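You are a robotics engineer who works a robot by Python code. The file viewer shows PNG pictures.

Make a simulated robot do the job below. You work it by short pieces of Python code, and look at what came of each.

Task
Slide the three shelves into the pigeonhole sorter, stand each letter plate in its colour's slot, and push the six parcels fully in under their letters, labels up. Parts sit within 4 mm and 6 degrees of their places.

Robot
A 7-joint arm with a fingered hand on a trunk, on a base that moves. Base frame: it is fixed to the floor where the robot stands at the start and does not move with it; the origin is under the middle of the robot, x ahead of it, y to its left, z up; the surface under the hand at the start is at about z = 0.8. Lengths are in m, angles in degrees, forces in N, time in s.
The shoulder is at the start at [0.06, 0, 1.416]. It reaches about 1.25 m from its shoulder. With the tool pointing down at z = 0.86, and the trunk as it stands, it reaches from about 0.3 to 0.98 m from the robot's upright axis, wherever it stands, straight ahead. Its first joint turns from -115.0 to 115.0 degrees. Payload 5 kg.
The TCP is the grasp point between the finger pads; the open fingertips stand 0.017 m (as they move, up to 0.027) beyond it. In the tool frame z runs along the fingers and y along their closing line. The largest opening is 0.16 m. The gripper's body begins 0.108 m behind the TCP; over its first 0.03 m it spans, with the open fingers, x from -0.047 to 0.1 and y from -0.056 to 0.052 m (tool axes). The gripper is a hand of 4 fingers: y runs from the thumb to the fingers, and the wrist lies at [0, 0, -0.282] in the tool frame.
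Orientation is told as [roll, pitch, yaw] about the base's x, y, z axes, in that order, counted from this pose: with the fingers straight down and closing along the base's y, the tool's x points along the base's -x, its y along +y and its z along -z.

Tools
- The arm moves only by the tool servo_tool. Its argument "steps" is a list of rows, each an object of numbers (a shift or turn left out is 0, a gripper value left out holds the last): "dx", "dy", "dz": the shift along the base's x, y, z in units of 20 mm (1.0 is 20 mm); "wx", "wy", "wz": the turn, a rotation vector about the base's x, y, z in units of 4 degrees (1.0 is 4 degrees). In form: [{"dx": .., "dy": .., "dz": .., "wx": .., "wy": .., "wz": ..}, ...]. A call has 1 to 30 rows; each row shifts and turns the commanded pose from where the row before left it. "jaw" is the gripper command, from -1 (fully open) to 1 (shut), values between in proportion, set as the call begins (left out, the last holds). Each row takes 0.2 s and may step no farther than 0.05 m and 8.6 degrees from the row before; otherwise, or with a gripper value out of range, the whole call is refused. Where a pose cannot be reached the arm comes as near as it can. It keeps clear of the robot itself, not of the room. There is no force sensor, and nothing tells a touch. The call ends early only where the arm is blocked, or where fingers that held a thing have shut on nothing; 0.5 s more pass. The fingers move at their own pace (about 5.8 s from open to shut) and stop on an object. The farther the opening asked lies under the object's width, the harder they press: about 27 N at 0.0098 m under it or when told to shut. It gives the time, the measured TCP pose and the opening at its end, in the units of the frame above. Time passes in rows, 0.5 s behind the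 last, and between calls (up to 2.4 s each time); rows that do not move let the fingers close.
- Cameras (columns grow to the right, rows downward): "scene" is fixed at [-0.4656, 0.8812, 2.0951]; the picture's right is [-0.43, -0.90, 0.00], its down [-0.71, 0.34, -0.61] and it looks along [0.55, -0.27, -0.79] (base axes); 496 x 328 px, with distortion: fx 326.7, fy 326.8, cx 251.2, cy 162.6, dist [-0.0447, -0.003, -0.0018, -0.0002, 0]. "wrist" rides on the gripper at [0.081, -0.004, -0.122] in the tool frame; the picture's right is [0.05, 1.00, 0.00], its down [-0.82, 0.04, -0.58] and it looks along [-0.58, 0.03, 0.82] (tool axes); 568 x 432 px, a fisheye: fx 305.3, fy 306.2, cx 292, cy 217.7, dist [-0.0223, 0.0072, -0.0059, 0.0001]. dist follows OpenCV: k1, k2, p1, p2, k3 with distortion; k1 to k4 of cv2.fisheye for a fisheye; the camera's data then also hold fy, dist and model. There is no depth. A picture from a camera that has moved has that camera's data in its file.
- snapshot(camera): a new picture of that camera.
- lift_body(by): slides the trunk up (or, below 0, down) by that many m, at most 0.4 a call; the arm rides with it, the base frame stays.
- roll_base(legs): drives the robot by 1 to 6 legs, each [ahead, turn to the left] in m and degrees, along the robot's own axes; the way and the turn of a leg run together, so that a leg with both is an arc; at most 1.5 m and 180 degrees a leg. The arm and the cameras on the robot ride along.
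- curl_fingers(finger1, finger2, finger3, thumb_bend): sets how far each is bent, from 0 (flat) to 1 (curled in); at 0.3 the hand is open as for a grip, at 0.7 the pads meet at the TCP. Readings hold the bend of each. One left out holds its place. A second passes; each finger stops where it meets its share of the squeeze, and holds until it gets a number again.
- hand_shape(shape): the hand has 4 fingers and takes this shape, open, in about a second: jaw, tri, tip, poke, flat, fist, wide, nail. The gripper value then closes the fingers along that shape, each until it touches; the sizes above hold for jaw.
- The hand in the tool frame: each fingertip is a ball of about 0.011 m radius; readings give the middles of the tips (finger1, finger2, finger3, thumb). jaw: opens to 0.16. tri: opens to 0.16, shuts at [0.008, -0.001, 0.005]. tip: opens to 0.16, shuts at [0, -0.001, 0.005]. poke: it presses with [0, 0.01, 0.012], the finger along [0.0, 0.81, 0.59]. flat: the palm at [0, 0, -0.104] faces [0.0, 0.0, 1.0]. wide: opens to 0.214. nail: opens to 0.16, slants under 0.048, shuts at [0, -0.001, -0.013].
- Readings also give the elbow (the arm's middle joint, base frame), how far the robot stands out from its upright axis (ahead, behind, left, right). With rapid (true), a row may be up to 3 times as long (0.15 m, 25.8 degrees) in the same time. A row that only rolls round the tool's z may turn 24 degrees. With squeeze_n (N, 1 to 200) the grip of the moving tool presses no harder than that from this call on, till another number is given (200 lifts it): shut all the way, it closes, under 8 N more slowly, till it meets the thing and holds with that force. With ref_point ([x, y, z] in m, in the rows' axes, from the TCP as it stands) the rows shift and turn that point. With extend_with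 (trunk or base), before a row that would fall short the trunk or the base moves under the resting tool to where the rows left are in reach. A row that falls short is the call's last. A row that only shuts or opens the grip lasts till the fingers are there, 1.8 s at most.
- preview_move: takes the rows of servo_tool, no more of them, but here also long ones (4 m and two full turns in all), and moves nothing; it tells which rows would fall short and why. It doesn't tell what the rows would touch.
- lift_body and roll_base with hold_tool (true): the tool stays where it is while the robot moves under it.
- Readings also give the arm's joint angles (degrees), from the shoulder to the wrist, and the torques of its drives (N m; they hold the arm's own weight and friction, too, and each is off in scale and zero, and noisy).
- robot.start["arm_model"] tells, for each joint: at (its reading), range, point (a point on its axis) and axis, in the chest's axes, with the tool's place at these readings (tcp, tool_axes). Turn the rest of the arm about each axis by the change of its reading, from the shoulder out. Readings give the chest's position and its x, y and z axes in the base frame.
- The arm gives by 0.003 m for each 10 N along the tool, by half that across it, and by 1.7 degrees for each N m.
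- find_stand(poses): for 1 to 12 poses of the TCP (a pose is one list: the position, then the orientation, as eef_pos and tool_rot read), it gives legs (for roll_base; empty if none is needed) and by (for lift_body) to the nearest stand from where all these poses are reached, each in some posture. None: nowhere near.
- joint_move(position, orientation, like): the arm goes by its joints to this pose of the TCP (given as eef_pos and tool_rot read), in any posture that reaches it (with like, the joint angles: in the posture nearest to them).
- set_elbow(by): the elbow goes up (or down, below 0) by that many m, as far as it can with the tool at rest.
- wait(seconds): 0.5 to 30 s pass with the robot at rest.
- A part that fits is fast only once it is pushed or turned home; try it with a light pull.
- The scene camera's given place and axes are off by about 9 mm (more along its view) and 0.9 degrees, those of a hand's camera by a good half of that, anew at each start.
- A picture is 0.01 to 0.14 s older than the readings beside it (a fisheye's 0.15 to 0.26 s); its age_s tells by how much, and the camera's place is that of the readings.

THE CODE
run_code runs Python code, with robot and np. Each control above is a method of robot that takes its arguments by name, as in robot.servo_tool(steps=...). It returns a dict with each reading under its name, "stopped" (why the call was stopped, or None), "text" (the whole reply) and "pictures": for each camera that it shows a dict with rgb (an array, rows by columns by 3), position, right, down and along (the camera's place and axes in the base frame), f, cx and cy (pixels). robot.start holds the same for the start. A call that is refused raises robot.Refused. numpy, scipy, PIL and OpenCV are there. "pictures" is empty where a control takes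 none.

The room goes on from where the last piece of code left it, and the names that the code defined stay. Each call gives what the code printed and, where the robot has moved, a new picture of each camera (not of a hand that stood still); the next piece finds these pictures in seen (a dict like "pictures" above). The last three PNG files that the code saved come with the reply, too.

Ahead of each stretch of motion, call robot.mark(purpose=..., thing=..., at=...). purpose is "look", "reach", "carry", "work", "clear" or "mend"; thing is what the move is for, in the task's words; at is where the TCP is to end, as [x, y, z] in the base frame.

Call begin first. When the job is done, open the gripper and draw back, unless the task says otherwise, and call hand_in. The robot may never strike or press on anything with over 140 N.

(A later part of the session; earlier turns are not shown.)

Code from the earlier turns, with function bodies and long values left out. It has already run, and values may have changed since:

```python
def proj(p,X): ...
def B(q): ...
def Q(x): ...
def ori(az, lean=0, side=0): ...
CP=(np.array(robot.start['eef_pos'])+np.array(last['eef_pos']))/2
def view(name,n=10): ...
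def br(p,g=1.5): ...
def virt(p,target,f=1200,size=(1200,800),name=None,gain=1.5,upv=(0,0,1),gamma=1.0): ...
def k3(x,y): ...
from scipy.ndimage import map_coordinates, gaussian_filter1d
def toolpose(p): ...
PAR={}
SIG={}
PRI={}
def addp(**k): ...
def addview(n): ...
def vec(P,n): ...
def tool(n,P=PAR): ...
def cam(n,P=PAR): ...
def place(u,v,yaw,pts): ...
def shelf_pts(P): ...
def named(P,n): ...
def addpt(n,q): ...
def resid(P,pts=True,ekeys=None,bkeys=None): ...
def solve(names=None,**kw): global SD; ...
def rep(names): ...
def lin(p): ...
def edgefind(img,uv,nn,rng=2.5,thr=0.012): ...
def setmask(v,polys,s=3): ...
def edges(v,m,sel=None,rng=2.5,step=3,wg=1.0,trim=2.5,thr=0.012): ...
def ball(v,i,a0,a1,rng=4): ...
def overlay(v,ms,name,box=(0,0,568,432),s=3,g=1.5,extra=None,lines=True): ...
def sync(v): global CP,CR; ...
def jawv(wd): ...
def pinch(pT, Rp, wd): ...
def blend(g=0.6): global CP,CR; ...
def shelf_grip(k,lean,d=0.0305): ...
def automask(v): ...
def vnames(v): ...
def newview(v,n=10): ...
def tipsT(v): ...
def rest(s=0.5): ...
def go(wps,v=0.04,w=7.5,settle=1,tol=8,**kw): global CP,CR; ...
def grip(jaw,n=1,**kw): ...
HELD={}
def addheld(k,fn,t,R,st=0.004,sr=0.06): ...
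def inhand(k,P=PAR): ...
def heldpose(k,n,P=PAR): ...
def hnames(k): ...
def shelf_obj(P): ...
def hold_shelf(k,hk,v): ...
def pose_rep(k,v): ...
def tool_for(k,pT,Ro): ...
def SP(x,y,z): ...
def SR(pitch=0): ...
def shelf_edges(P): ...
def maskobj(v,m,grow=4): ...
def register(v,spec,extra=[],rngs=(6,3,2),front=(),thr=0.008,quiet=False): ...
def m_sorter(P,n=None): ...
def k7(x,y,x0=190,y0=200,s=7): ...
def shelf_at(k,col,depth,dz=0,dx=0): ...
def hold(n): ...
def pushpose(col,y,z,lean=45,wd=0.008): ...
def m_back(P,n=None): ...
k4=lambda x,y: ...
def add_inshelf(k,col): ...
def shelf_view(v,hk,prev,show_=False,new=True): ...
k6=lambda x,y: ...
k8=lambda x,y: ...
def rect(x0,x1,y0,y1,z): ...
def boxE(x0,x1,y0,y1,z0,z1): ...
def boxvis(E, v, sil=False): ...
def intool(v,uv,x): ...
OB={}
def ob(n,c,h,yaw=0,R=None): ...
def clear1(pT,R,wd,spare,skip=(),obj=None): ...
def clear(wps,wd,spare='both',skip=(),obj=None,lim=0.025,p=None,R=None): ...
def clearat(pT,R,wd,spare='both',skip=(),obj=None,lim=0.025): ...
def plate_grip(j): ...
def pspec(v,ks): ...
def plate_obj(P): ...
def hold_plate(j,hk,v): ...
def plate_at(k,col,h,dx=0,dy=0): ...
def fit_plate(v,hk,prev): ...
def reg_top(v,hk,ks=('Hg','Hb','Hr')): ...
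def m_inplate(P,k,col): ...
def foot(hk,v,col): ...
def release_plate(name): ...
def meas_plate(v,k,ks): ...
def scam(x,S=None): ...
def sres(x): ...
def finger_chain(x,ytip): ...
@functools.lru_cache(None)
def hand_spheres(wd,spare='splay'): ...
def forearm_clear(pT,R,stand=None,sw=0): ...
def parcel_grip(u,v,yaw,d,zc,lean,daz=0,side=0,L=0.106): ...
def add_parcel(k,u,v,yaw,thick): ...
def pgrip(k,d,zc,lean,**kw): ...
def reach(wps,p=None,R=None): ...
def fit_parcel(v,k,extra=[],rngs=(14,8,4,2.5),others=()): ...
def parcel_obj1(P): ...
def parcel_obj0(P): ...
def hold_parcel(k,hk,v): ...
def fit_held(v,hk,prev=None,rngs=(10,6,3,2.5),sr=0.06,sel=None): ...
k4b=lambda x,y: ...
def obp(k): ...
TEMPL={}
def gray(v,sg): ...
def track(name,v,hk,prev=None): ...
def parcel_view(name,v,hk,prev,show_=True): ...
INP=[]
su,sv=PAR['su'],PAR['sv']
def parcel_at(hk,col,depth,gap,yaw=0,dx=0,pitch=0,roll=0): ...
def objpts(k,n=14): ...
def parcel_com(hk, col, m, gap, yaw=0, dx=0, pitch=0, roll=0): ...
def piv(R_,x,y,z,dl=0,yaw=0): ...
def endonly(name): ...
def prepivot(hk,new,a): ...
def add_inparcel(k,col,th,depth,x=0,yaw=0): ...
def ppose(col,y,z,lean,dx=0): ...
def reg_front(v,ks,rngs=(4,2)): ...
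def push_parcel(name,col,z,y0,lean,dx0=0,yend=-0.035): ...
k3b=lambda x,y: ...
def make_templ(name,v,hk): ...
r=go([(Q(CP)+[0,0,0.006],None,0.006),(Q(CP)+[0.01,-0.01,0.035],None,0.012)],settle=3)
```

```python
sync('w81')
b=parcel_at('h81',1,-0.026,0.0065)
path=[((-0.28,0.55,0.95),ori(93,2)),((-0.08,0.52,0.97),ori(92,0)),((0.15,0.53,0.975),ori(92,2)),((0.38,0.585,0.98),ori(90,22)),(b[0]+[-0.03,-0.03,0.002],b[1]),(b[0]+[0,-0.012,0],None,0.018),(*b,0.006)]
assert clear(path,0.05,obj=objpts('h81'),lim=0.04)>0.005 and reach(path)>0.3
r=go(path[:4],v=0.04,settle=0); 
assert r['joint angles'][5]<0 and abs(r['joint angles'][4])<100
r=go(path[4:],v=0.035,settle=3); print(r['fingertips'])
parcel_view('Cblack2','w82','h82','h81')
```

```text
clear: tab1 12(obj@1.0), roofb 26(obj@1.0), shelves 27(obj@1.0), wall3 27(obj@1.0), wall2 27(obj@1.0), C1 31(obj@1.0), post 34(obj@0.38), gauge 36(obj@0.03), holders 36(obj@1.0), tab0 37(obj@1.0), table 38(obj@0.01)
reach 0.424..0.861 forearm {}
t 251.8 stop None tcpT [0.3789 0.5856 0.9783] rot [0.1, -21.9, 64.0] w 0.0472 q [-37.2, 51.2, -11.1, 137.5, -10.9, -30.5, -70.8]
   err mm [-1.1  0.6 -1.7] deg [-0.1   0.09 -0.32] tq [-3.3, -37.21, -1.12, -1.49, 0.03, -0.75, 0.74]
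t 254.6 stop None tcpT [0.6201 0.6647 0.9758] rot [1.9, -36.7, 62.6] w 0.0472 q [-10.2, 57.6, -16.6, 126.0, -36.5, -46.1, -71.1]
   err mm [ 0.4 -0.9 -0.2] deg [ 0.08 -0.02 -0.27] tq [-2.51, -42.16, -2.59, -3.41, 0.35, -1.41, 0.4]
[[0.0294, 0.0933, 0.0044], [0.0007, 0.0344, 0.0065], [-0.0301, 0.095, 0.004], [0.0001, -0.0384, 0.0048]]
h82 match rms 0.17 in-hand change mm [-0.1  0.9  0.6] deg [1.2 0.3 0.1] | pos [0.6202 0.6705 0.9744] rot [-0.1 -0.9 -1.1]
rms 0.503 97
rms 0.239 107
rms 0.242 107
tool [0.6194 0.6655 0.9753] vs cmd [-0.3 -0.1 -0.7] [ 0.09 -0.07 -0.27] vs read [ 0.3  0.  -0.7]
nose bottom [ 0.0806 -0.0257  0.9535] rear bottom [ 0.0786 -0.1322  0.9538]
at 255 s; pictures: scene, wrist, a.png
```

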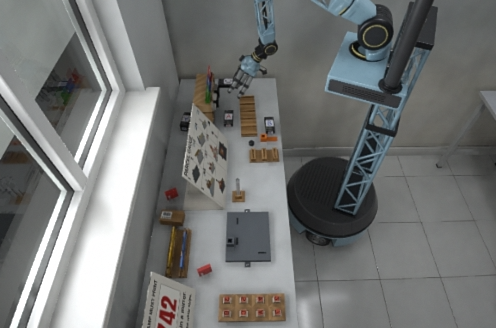

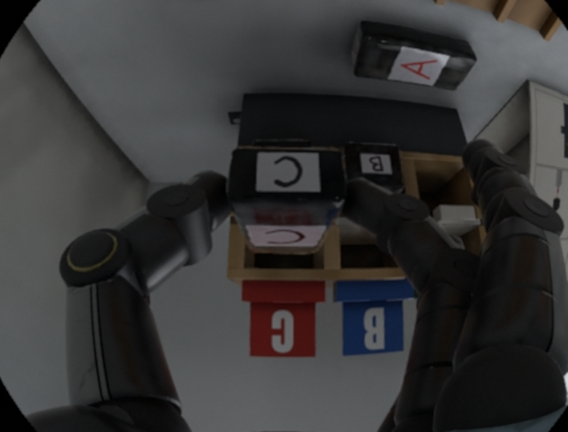

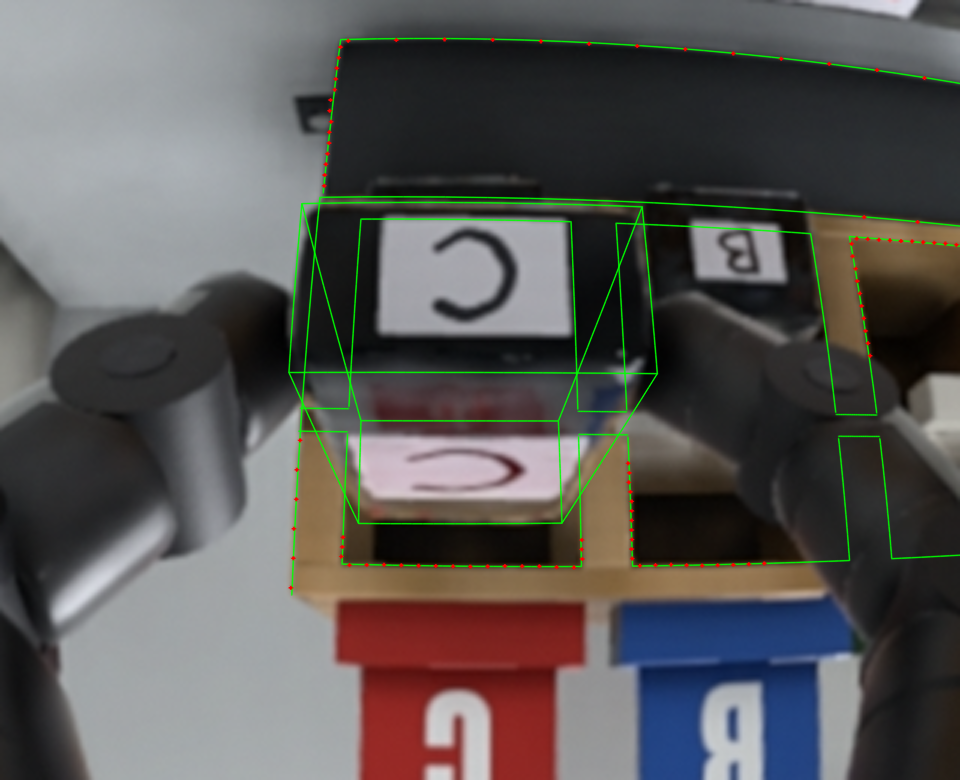

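```python
sync('w82')
path=[(*parcel_at('h82',1,0.012,0.0062),0.008),(*parcel_at('h82',1,0.038,0.004),0.009),(*parcel_at('h82',1,0.048,0.001),0.005)]
assert clear(path,0.05,'hold',lim=0.02)>0.003
robot.mark(purpose='work',thing='thin parcel C',at=B(path[-1][0]).tolist())
r=go(path,settle=3); print(r['fingertips'])
parcel_view('Cblack2','w83','h83','h82',False)
t_,R_=heldpose('h83','w83'); assert Q(t_)[1]-sv>-0.042
sync('w83')
r=grip(jawv(0.060),2)
newview('w84'); add_inparcel('C0',1,0,0.048,0,0); reg_front('w84',['B1','C1','C0'])
overlay('w84',['B1','C0'],'a.png',(130,60,480,300),3,g=2.5)
```

```text
clear: roofb 7(f3@1.0), wall1 12(f3@1.0), holders 14(f3@1.0)
t 257.5 stop None tcpT [0.6215 0.7374 0.9709] rot [3.2, -36.6, 62.8] w 0.0472 q [-9.5, 58.6, -13.6, 116.4, -41.2, -38.4, -64.6]
   err mm [ 0.8 -1.8  0. ] deg [-0.27  0.15 -0.12] tq [-2.5, -44.06, -1.47, -4.96, 0.43, -1.78, 0.52]
[[0.0294, 0.0933, 0.0044], [0.0007, 0.0344, 0.0065], [-0.0301, 0.095, 0.004], [0.0001, -0.0384, 0.0048]]
h83 match rms 0.41 in-hand change mm [ 0.1 -0.1  0.4] deg [0.1 0.8 0.1] | pos [0.6225 0.744  0.9692] rot [-1.   0.  -0.3]
rms 0.857 159
rms 0.479 152
rms 0.379 159
tool [0.621  0.7387 0.9712] vs cmd [ 0.3 -0.5  0.3] [-0.19  0.07 -0.14] vs read [-0.5 -0.1  0. ]
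nose bottom [0.0807 0.0474 0.9477] rear bottom [ 0.0802 -0.059   0.9496]
t 259.2 stop None tcpT [0.6216 0.7373 0.9712] rot [3.2, -36.6, 62.8] w 0.0615 q [-9.5, 58.6, -13.6, 116.5, -41.2, -38.4, -64.7]
   tips [[0.0304, 0.1244, -0.0147], [-0.0004, 0.0407, 0.0057], [-0.03, 0.1226, -0.0138], [0.0002, -0.0429, 0.0045]]
rms 1.042 169
rms 0.411 168
tool [0.6217 0.739  0.971 ] vs cmd [ 0.6  0.3 -0.2] [ 0.03 -0.02 -0.02] vs read [ 0.1  0.4 -0.5]
at 259 s; pictures: scene, wrist, a.png
```

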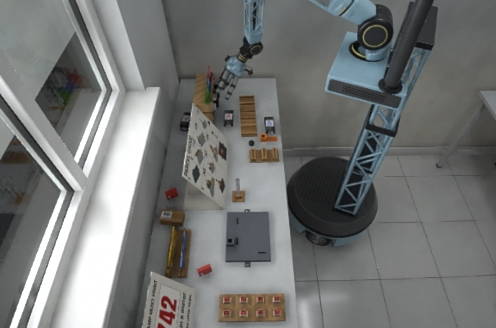

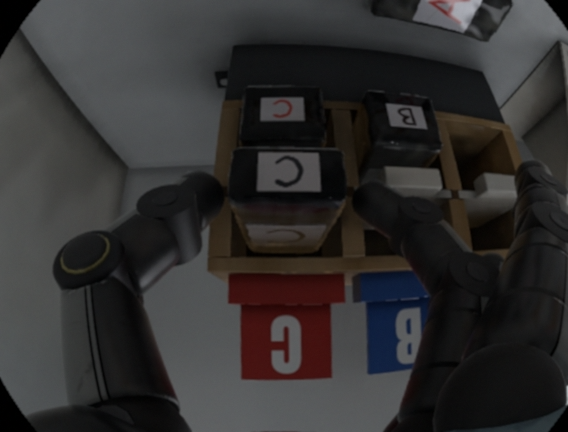

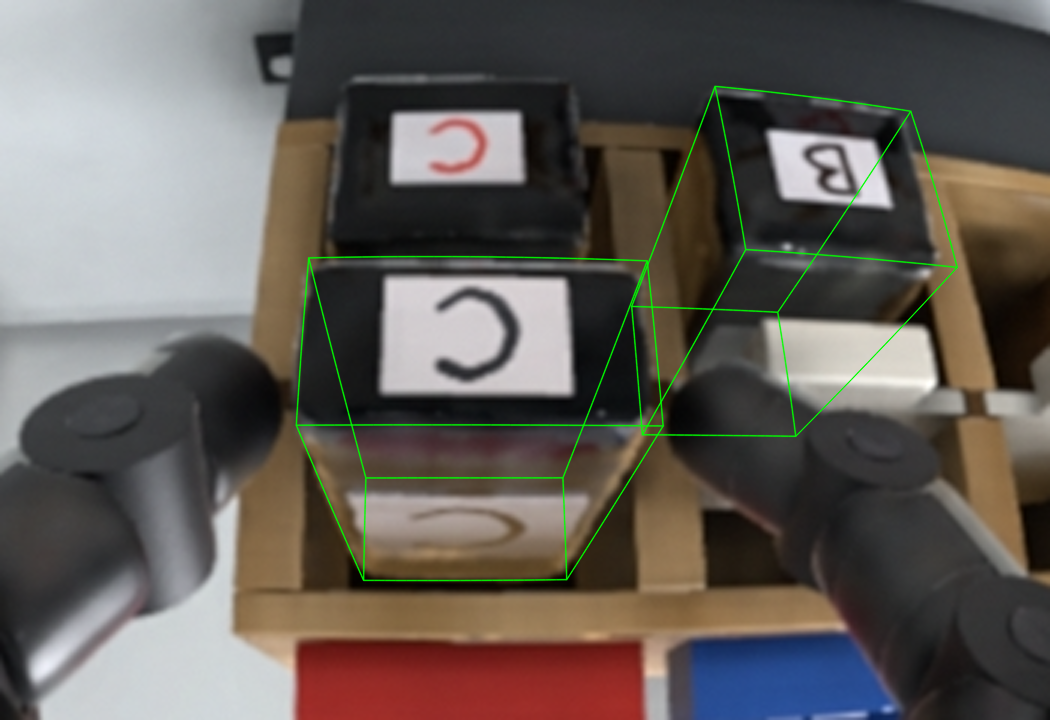

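```python
sync('w84')
push_parcel('thin parcel C',1,0.9618,-0.061,42,dx0=0.0003)
newview('w85')
```

```text
t 260.5 stop None tcpT [0.6219 0.7063 0.9709] rot [3.3, -36.8, 62.9] w 0.0615 q [-9.4, 58.2, -14.8, 120.5, -40.0, -41.9, -67.2]
   err mm [ 0.3  0.6 -0.1] deg [0.08 0.18 0.2 ] tq [-3.56, -41.07, -1.31, -4.47, 0.32, -1.54, 0.5]
t 262.7 stop None tcpT [0.6223 0.697  0.9651] rot [0.3, -41.9, 64.4] w 0.0142 q [-10.9, 61.0, -16.5, 123.0, -32.6, -51.0, -73.9]
   err mm [ 0.7 -0.3 -0.4] deg [-0.1   0.22  0.22] tq [-2.87, -42.59, -2.81, -2.99, -0.03, -1.49, 0.57]
t 265.0 stop None tcpT [0.6211 0.7379 0.9645] rot [0.2, -41.5, 64.2] w 0.0142 q [-11.8, 61.1, -15.5, 118.2, -32.7, -46.1, -71.2]
   err mm [-0.2 -5.4 -1. ] deg [-0.5   0.15 -0.05] tq [-5.72, -50.31, 0.77, -13.43, 1.24, -3.99, 0.61]
[[0.0302, 0.1219, -0.012], [0.0003, 0.018, 0.0061], [-0.0295, 0.1228, -0.0148], [0.0, -0.0187, 0.0023]]
pinch at [-0.     -0.0404  0.9608]
at 265 s; pictures: scene, wrist
```

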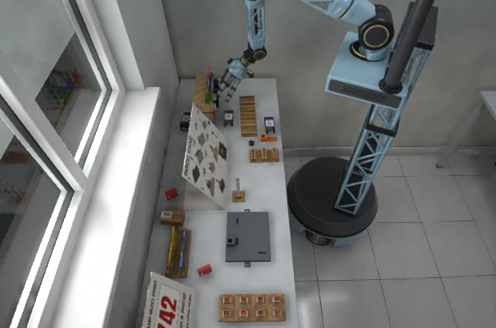

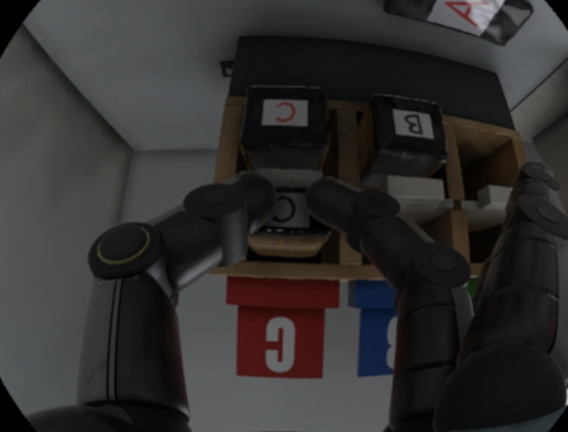

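```python
PAR['C0d']=0.0815; INP.append('C0'); ob('C0',(su+PAR['pit'],sv+0.029,0.9618),(0.025,0.0555,0.0135))
reg_front('w85',INP)
g,Rg=pgrip('Bblue',0.017,0.817,35)
fw=np.array([np.cos(PAR['Bbluey']),np.sin(PAR['Bbluey']),0]); pre=g-0.02*fw+[0,0,0.05]
path=[(Q(CP)+[0,-0.03,0],None,0.015),((0.59,0.62,0.94),ori(120,35)),(pre+[0.008,0.005,0.02],Rg),(pre,Rg,0.012)]
assert clear(path[1:]+[(g,Rg)],0.062,'splay',lim=0.03,p=B(path[0][0]))>0.003 and reach(path+[(g,Rg)])>0.3
robot.mark(purpose='reach',thing='thin parcel B',at=B(g).tolist())
r=go(path,v=0.035,settle=3,jaw=jawv(0.062))
newview('w86'); fit_parcel('w86','Bblue',rngs=(8,5,3,2.5))
overlay('w86',['Bblue'],'a.png',(160,80,420,280),3,g=2)
```

```text
rms 0.663 158
rms 0.391 156
tool [0.6207 0.7369 0.9647] vs cmd [-0.7 -6.4 -0.8] [-0.45  0.02 -0.07] vs read [-0.5 -0.1 -0.7]
clear: table 4(thumb@1.0), Bblue 6(thumb@0.98), rack 15(thumb@1.0)
reach 0.536..0.607 forearm {}
t 269.3 stop None tcpT [0.5127 0.4869 0.8732] rot [1.8, -35.0, 157.3] w 0.0609 q [-13.4, 72.7, -24.6, 115.1, -102.0, -55.7, -105.7]
   err mm [-0.3  1.   2.1] deg [-0.21 -0.01  0.08] tq [-3.32, -43.89, -3.48, 0.06, -0.35, -1.33, 0.49]
rms 1.449 70
rms 1.134 72
rms 0.758 68
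rms 0.667 68
Bblue 0.4489 0.4819 182.6
at 269 s; pictures: scene, wrist, a.png
```

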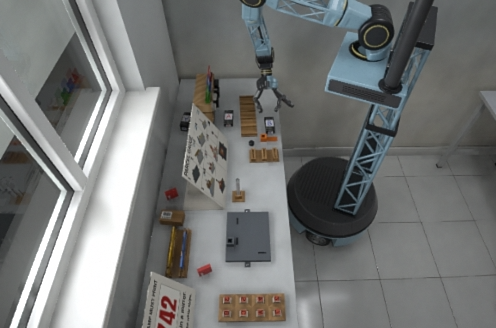

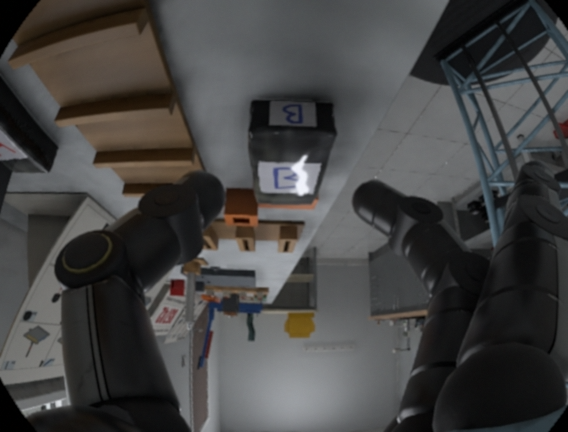

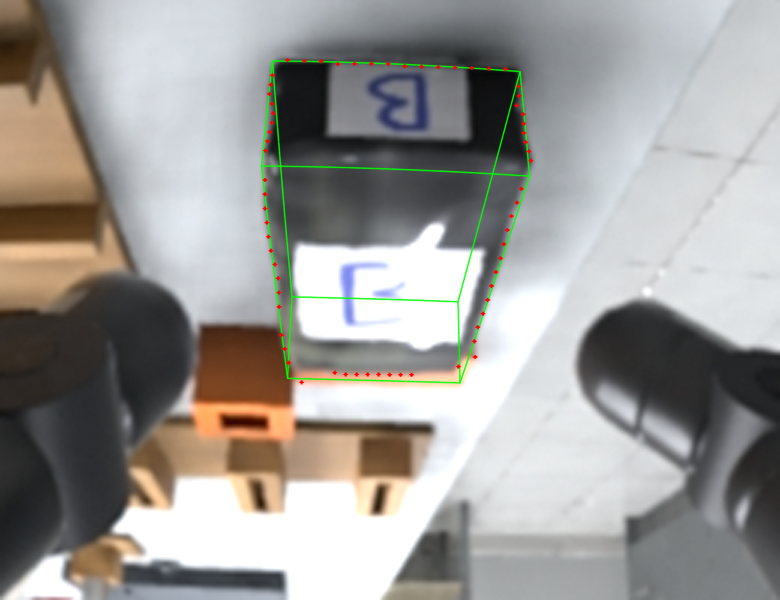

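```python
sync('w86'); PAR['Bblueu']=0.451; g,Rg=pgrip('Bblue',0.017,0.8172,35)
r=go([(g,Rg)],v=0.011,settle=3)
newview('w87'); print(tipsT('w87'))
hold_parcel('Bblue','h87','w87'); print('in hand',inhand('h87')[0])
for i in (0,1,2): SIG['h87R%d'%i]=0.004
SIG['h87T0']=SIG['h87T2']=0.0004
fit_held('w87','h87',rngs=(5,3)); make_templ('Bblue','w87','h87')
assert abs(inhand('h87')[0][1])<0.004 and 0.814<tipsT('w87')[1,2]<0.8205
r=grip(jawv(0.042),3,squeeze_n=13)
newview('w88'); track('Bblue','w88','h88')
assert r['grip_width']>0.045
sync('w88'); del OB['Bblue']
robot.mark(purpose='carry',thing='thin parcel B',at=B(SP(0,-0.044,0.972)).tolist())
r=go([(Q(CP)+[0,0,0.006],None,0.006),(Q(CP)+[0.005,0,0.034],None,0.01)],settle=3); print(r['fingertips'])
newview('w89'); track('Bblue','w89','h89','h88')
overlay('w89',['h89'],'a.png',(130,80,450,300),3,g=2)
```

```text
t 271.3 stop None tcpT [0.4903 0.4815 0.8214] rot [1.3, -35.2, 157.1] w 0.0609 q [-13.3, 78.0, -21.5, 112.8, -96.7, -53.6, -108.8]
   err mm [ 0.3 -2.   0.1] deg [0.19 0.21 0.01] tq [-2.37, -38.88, -2.9, -0.42, 0.03, -0.33, 0.36]
[[0.5291 0.3617 0.8158]
 [0.4886 0.4398 0.8169]
 [0.482  0.3585 0.8525]
 [0.4851 0.5243 0.8172]]
in hand [-0.0047 -0.0023  0.0049]
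rms 1.036 78
rms 0.723 78
h87 pos [0.4819 0.4825 0.8205] rot xyz [-0.14 -0.05 92.59] in-hand shift [-1.4  0.7  0.4] [-0.14 -0.05 -0.  ]
t 273.2 stop None tcpT [0.4892 0.4823 0.8189] rot [1.2, -35.1, 157.1] w 0.0493 q [-13.3, 78.0, -21.5, 112.8, -96.6, -53.6, -108.8]
   tips [[0.0295, 0.1031, 0.002], [0.0007, 0.0332, 0.0068], [-0.0295, 0.1036, 0.0011], [-0.0002, -0.039, 0.0036]]
h88 match rms 0.07 in-hand change mm [ 0.  -0.5 -0.5] deg [-0.3  0.2 -0.3] | pos [0.4818 0.4841 0.8196] rot [-0.3  0.  92.9]
t 274.8 stop None tcpT [0.4942 0.4841 0.8545] rot [1.8, -34.9, 156.8] w 0.049 q [-14.0, 74.4, -22.9, 115.4, -98.9, -54.3, -107.1]
   err mm [-0.5  1.6  0.5] deg [-0.51 -0.25  0.06] tq [-3.55, -40.71, -3.37, -0.66, -0.56, -1.48, 0.5]
[[0.0295, 0.1031, 0.002], [0.0007, 0.0332, 0.0068], [-0.0298, 0.0948, 0.0049], [-0.0002, -0.039, 0.0036]]
h89 match rms 0.10 in-hand change mm [ 0.1  0.2 -0.1] deg [ 0.2  2.1 -0. ] | pos [0.4861 0.4851 0.8543] rot [-2.6  0.3 92.8]
at 275 s; pictures: scene, wrist, a.png
```

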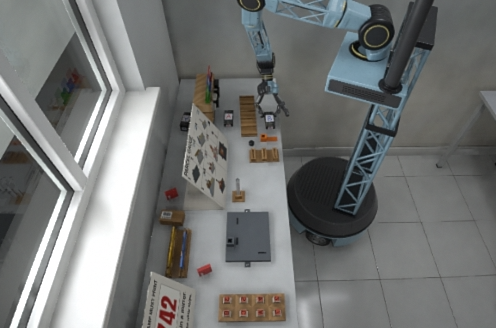

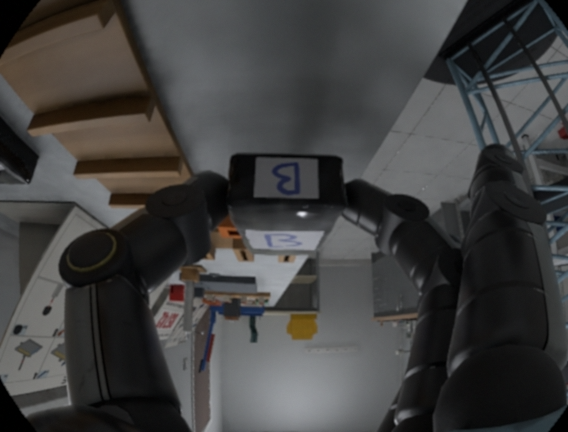

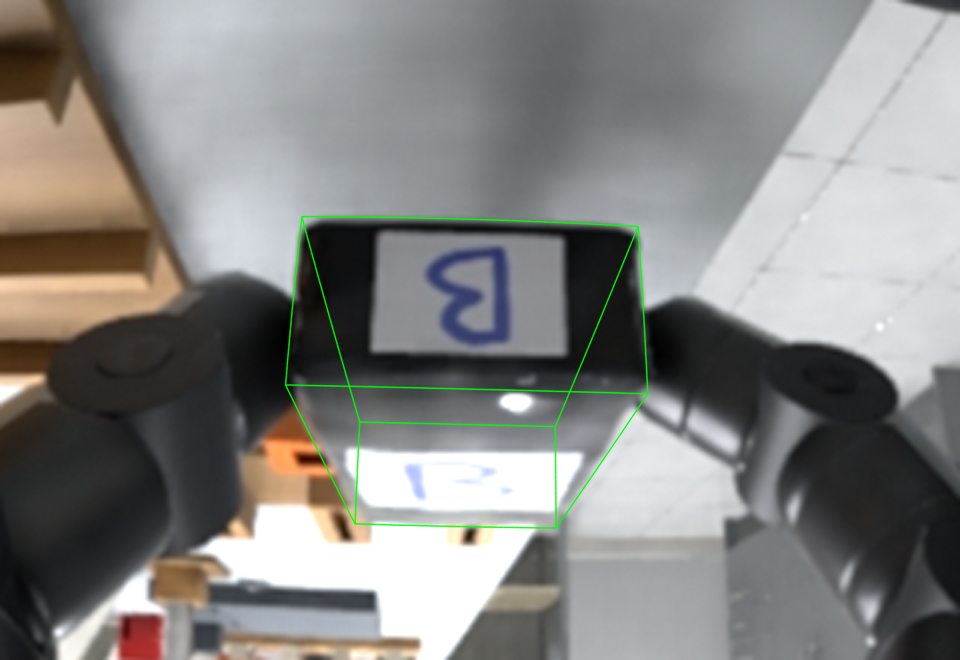

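```python
sync('w89')
b=parcel_at('h89',0,-0.026,0.0065)
path=[(b[0]+[0,-0.03,-0.004],b[1]),(b[0]+[0,-0.012,0],None,0.018),(*b,0.006)]
assert clear(path,0.05,obj=objpts('h89'),lim=0.03)>0.005 and reach(path)>0.3
r=go(path,v=0.03,w=6.5,settle=3); print(r['fingertips'])
parcel_view('Bblue','w90','h90','h89')
```

```text
clear: tab0 12(obj@1.0), orange 26(obj@0.02), roofb 27(obj@1.0), shelves 27(obj@1.0), wall2 27(obj@1.0), wall1 27(obj@1.0), C0 30(obj@1.0)
reach 0.459..0.580 forearm {}
t 279.3 stop None tcpT [0.5412 0.6601 0.9732] rot [1.3, -37.4, 64.4] w 0.0488 q [-12.4, 56.7, -9.5, 130.5, -24.4, -46.7, -81.0]
   err mm [ 1.1 -2.3 -1.9] deg [-0.16 -0.1   0.18] tq [-2.89, -40.14, -0.74, -1.3, -0.01, -1.9, 0.36]
[[0.0295, 0.1031, 0.002], [0.0007, 0.0332, 0.0068], [-0.0302, 0.0944, 0.0054], [-0.0002, -0.039, 0.0036]]
h90 match rms 0.28 in-hand change mm [-0.2  0.1  0.6] deg [ 0.2 -0.2 -0. ] | pos [0.5427 0.669  0.9734] rot [ 0.1 -0.3  0.1]
rms 0.538 118
rms 0.388 116
rms 0.322 115
tool [0.5415 0.6612 0.9743] vs cmd [ 1.3 -1.2 -0.8] [-0.11 -0.15  0.18] vs read [0.4 0.5 0.3]
nose bottom [ 0.0012 -0.0267  0.9539] rear bottom [ 0.0014 -0.1331  0.9537]
at 279 s; pictures: scene, wrist, a.png
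```

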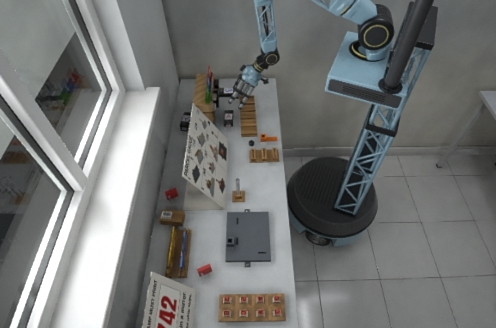

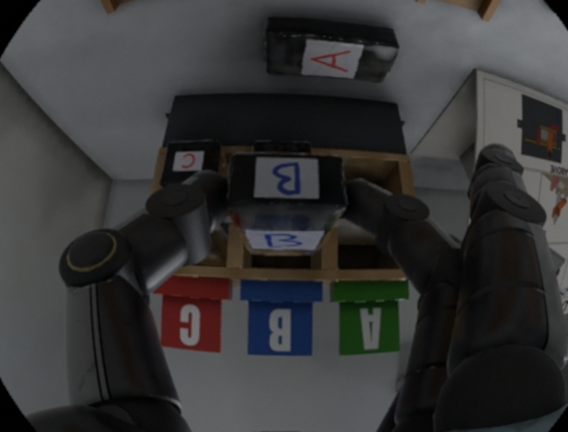

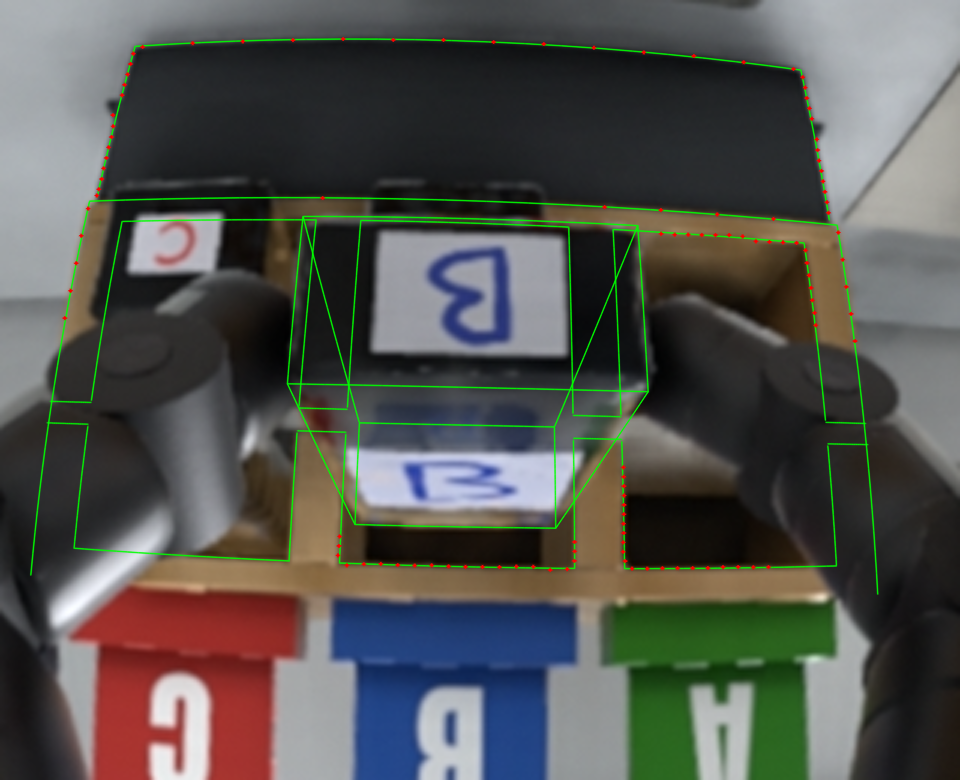

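```python
import inspect
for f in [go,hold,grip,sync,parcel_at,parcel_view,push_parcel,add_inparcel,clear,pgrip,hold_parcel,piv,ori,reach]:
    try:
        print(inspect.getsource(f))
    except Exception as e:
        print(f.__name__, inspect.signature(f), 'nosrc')
sync('w90')
path=[(*parcel_at('h90',0,0.012,0.0062),0.008),(*parcel_at('h90',0,0.038,0.004),0.009),(*parcel_at('h90',0,0.048,0.001),0.005)]
print(CP,[p[0] for p in path])
print(clear(path,0.05,'hold')); print(reach(path))
```

```text
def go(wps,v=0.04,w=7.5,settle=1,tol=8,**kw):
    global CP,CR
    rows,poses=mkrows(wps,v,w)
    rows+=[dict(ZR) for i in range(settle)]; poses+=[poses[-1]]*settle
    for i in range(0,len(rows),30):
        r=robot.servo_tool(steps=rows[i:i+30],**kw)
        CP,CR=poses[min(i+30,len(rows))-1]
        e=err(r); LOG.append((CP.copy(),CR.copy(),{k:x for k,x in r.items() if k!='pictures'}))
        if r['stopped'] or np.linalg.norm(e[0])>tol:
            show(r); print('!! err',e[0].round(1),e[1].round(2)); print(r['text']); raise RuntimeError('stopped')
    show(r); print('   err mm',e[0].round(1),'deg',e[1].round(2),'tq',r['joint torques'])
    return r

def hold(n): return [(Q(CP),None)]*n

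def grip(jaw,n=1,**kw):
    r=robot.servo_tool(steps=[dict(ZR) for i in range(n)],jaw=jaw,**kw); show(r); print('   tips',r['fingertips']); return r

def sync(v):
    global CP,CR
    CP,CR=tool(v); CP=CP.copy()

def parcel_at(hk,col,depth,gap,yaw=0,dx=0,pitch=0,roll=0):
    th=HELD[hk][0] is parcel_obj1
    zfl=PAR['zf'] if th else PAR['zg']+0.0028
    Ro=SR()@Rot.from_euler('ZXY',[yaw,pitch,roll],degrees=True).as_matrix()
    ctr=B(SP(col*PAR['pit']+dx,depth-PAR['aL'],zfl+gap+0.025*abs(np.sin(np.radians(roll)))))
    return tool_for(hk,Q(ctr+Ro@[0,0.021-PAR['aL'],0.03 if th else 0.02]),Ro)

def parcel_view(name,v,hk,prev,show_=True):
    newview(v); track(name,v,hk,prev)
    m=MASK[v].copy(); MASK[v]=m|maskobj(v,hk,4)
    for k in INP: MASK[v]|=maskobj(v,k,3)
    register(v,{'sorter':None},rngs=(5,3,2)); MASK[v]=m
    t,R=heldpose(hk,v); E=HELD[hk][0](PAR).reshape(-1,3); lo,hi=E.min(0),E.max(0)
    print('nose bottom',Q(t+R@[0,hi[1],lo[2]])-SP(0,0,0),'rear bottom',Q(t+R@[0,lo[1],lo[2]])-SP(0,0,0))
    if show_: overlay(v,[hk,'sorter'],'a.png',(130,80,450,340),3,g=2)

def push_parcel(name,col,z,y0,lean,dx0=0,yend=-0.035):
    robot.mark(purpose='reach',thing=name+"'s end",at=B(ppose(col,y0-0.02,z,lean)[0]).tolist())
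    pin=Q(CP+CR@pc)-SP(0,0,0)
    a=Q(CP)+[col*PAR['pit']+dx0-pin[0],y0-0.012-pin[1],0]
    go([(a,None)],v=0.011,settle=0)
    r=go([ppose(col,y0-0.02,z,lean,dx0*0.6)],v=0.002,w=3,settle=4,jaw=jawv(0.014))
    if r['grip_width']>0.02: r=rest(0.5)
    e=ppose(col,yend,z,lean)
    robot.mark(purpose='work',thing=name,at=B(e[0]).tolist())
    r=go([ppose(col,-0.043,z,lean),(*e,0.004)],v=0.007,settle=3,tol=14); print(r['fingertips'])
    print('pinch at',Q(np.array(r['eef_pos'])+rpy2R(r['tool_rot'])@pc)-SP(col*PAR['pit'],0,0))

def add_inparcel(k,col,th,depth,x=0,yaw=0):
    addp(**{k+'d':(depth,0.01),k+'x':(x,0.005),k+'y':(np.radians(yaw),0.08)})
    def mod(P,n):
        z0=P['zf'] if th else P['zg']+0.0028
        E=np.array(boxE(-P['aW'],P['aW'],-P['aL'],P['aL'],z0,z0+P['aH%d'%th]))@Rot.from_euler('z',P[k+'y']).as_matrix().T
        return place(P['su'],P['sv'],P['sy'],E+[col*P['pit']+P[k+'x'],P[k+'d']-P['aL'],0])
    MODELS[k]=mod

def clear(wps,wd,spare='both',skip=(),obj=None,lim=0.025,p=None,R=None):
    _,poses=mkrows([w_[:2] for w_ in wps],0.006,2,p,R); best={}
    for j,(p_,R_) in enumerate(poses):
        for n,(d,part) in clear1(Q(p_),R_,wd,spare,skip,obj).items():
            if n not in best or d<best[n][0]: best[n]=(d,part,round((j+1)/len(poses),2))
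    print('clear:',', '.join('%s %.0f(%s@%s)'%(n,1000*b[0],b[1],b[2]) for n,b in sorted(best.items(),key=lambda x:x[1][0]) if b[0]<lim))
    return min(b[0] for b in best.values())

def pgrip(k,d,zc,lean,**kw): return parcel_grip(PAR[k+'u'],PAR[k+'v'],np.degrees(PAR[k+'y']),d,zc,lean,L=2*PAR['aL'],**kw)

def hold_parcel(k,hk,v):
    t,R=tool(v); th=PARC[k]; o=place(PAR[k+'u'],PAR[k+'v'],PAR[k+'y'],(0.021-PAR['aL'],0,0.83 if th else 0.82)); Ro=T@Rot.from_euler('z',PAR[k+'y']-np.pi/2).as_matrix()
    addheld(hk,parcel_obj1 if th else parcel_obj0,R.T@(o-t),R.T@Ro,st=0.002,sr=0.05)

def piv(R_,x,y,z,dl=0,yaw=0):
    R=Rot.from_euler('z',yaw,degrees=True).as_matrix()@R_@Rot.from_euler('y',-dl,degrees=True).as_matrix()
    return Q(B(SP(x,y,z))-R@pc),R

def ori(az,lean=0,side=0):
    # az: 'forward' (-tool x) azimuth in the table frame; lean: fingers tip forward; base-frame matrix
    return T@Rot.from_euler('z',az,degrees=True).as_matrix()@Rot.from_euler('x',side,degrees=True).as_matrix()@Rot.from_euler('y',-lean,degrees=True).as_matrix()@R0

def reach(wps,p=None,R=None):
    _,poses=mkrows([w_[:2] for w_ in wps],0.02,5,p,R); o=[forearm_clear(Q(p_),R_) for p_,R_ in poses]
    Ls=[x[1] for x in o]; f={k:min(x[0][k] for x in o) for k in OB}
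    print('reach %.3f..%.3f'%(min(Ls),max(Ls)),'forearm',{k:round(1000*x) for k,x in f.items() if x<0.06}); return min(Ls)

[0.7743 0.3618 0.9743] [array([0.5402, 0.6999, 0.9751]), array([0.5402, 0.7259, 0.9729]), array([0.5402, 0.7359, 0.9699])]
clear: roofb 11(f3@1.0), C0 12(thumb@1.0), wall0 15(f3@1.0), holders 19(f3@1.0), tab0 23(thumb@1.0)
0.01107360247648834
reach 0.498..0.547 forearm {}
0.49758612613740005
at 279 s; pictures: none, as the robot has not moved
```

```python
robot.mark(purpose='work',thing='thin parcel B',at=B(path[-1][0]).tolist())
go(path,settle=3)
parcel_view('Bblue','w91','h91','h90',True); sync('w91')
```

```text
t 282.2 stop None tcpT [0.5402 0.7363 0.9688] rot [1.3, -37.4, 64.4] w 0.0488 q [-13.5, 57.6, -7.9, 121.2, -24.9, -38.5, -77.4]
   err mm [-0.1  0.4 -1.1] deg [ 0.06 -0.28  0.06] tq [-1.94, -43.0, 0.99, -5.5, -0.09, -1.57, 0.28]
h91 match rms 0.56 in-hand change mm [ 1.1 -0.1 -0.9] deg [0.2 2.7 0.4] | pos [0.5417 0.7436 0.9683] rot [-2.6 -0.3 -0.3]
rms 1.028 169
rms 0.533 167
rms 0.421 167
tool [0.5395 0.7367 0.9694] vs cmd [-0.7  0.7 -0.5] [ 0.09 -0.34 -0.02] vs read [-0.4  0.1  0.3]
nose bottom [0.0001 0.0465 0.9448] rear bottom [-0.0006 -0.0599  0.9496]
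at 282 s; pictures: scene, wrist, a.png
```

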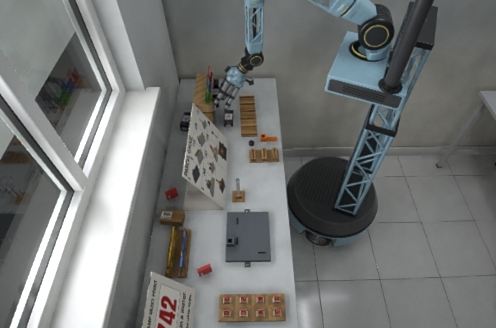

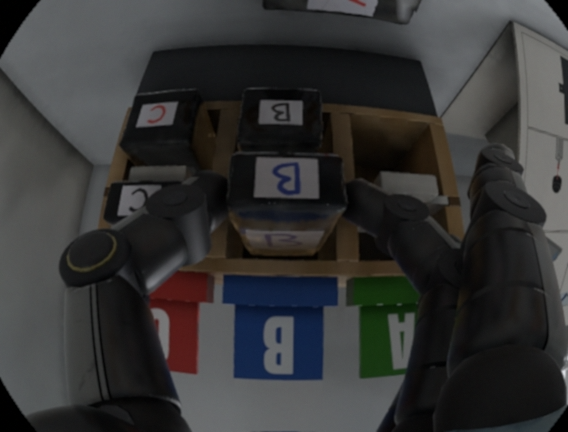

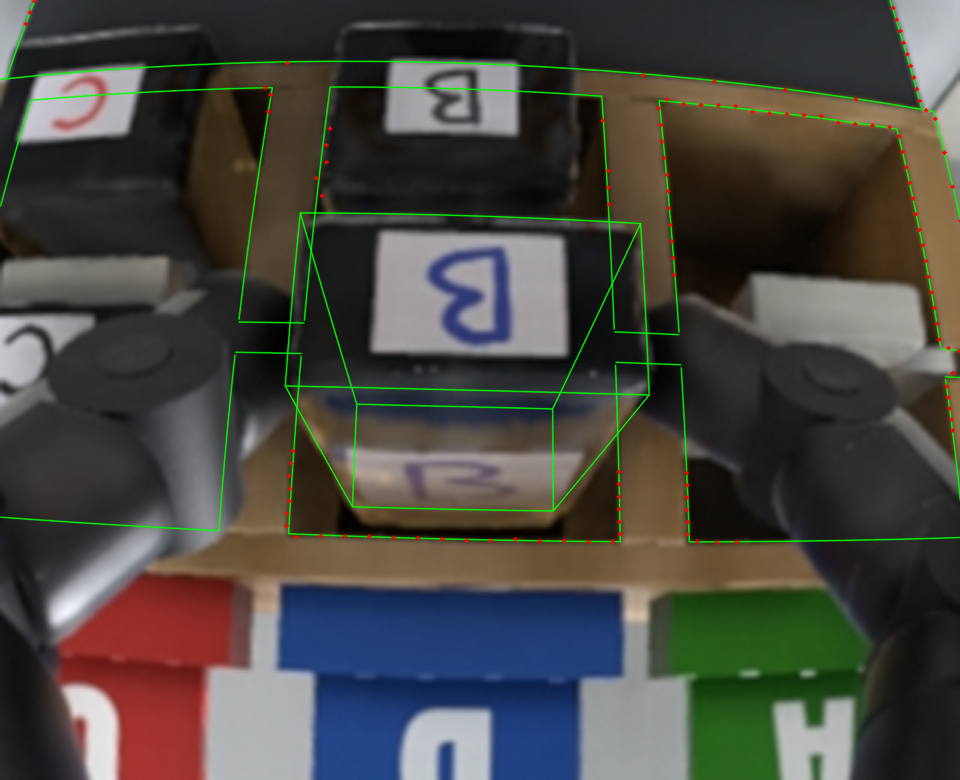

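```python
robot.mark(purpose='clear',thing='thin parcel B',at=CP.tolist())
grip(jawv(0.060),2); newview('w92'); add_inparcel('B0',0,0,0.048); reg_front('w92',INP+['B0']); sync('w92')
overlay('w92',['B0','sorter'],'a.png',(130,80,450,340),3,g=2)
```

```text
t 283.9 stop None tcpT [0.54   0.7364 0.9688] rot [1.9, -37.4, 64.0] w 0.06 q [-13.0, 57.6, -7.5, 121.1, -25.5, -38.4, -77.0]
   tips [[0.0298, 0.1229, -0.0124], [-0.0009, 0.0398, 0.0059], [-0.0302, 0.1216, -0.0136], [0.0003, -0.0428, 0.0037]]
rms 0.418 156
rms 0.374 158
tool [0.5391 0.7366 0.9688] vs cmd [-0.4 -0.1 -0.6] [0.03 0.46 0.01] vs read [-0.1 -0.3 -0.3]
at 284 s; pictures: scene, wrist, a.png
```

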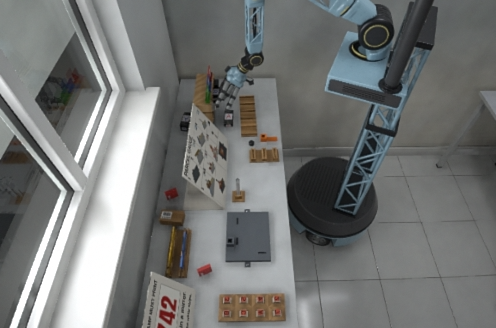

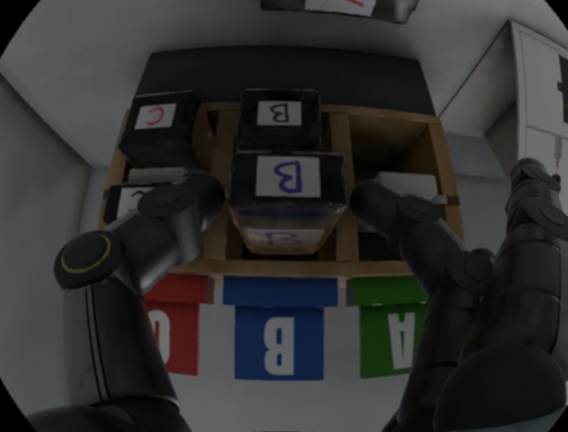

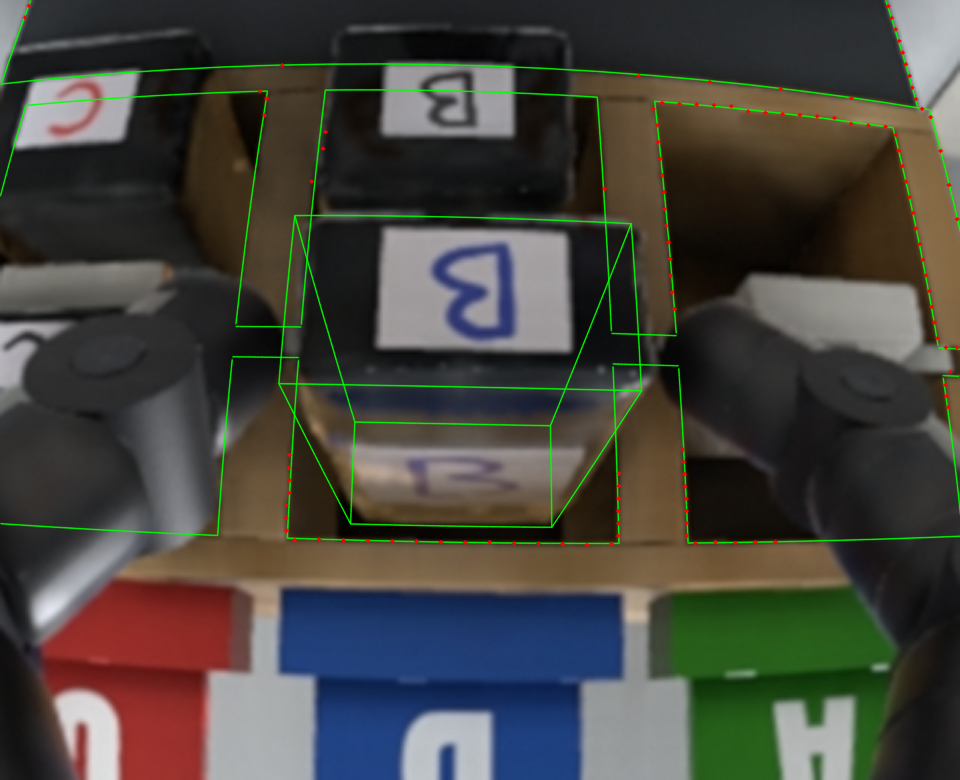

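```python
push_parcel('thin parcel B',0,0.9618,-0.061,42)
newview('w93')
```

```text
t 285.0 stop None tcpT [0.5439 0.7055 0.9692] rot [1.9, -37.4, 64.0] w 0.0599 q [-12.5, 57.4, -8.5, 124.8, -25.6, -42.0, -78.3]
   err mm [ 2.4 -0.1  0.4] deg [-0.05  0.07  0.04] tq [-3.66, -41.03, 0.1, -2.02, 0.07, -1.55, 0.54]
t 287.1 stop None tcpT [0.5418 0.6959 0.9652] rot [-0.3, -42.0, 64.7] w 0.0152 q [-14.3, 59.7, -9.9, 127.3, -20.3, -51.0, -81.8]
   err mm [ 0.3 -1.4 -0.3] deg [ 0.   -0.22  0.12] tq [-3.2, -41.83, -1.43, -3.47, -0.15, -1.69, 0.71]
t 289.4 stop None tcpT [0.5427 0.7367 0.9646] rot [-0.3, -41.6, 64.2] w 0.0137 q [-15.1, 59.7, -9.2, 122.2, -20.3, -45.3, -79.8]
   err mm [ 1.2 -6.6 -0.9] deg [-0.4  -0.22 -0.38] tq [-4.2, -49.43, 1.54, -12.8, 0.25, -4.7, 0.41]
[[0.03, 0.1248, -0.0155], [-0.0003, 0.0182, 0.007], [-0.03, 0.1248, -0.0147], [-0.0008, -0.0174, 0.0038]]
pinch at [ 0.0014 -0.0416  0.9609]
at 289 s; pictures: scene, wrist
```

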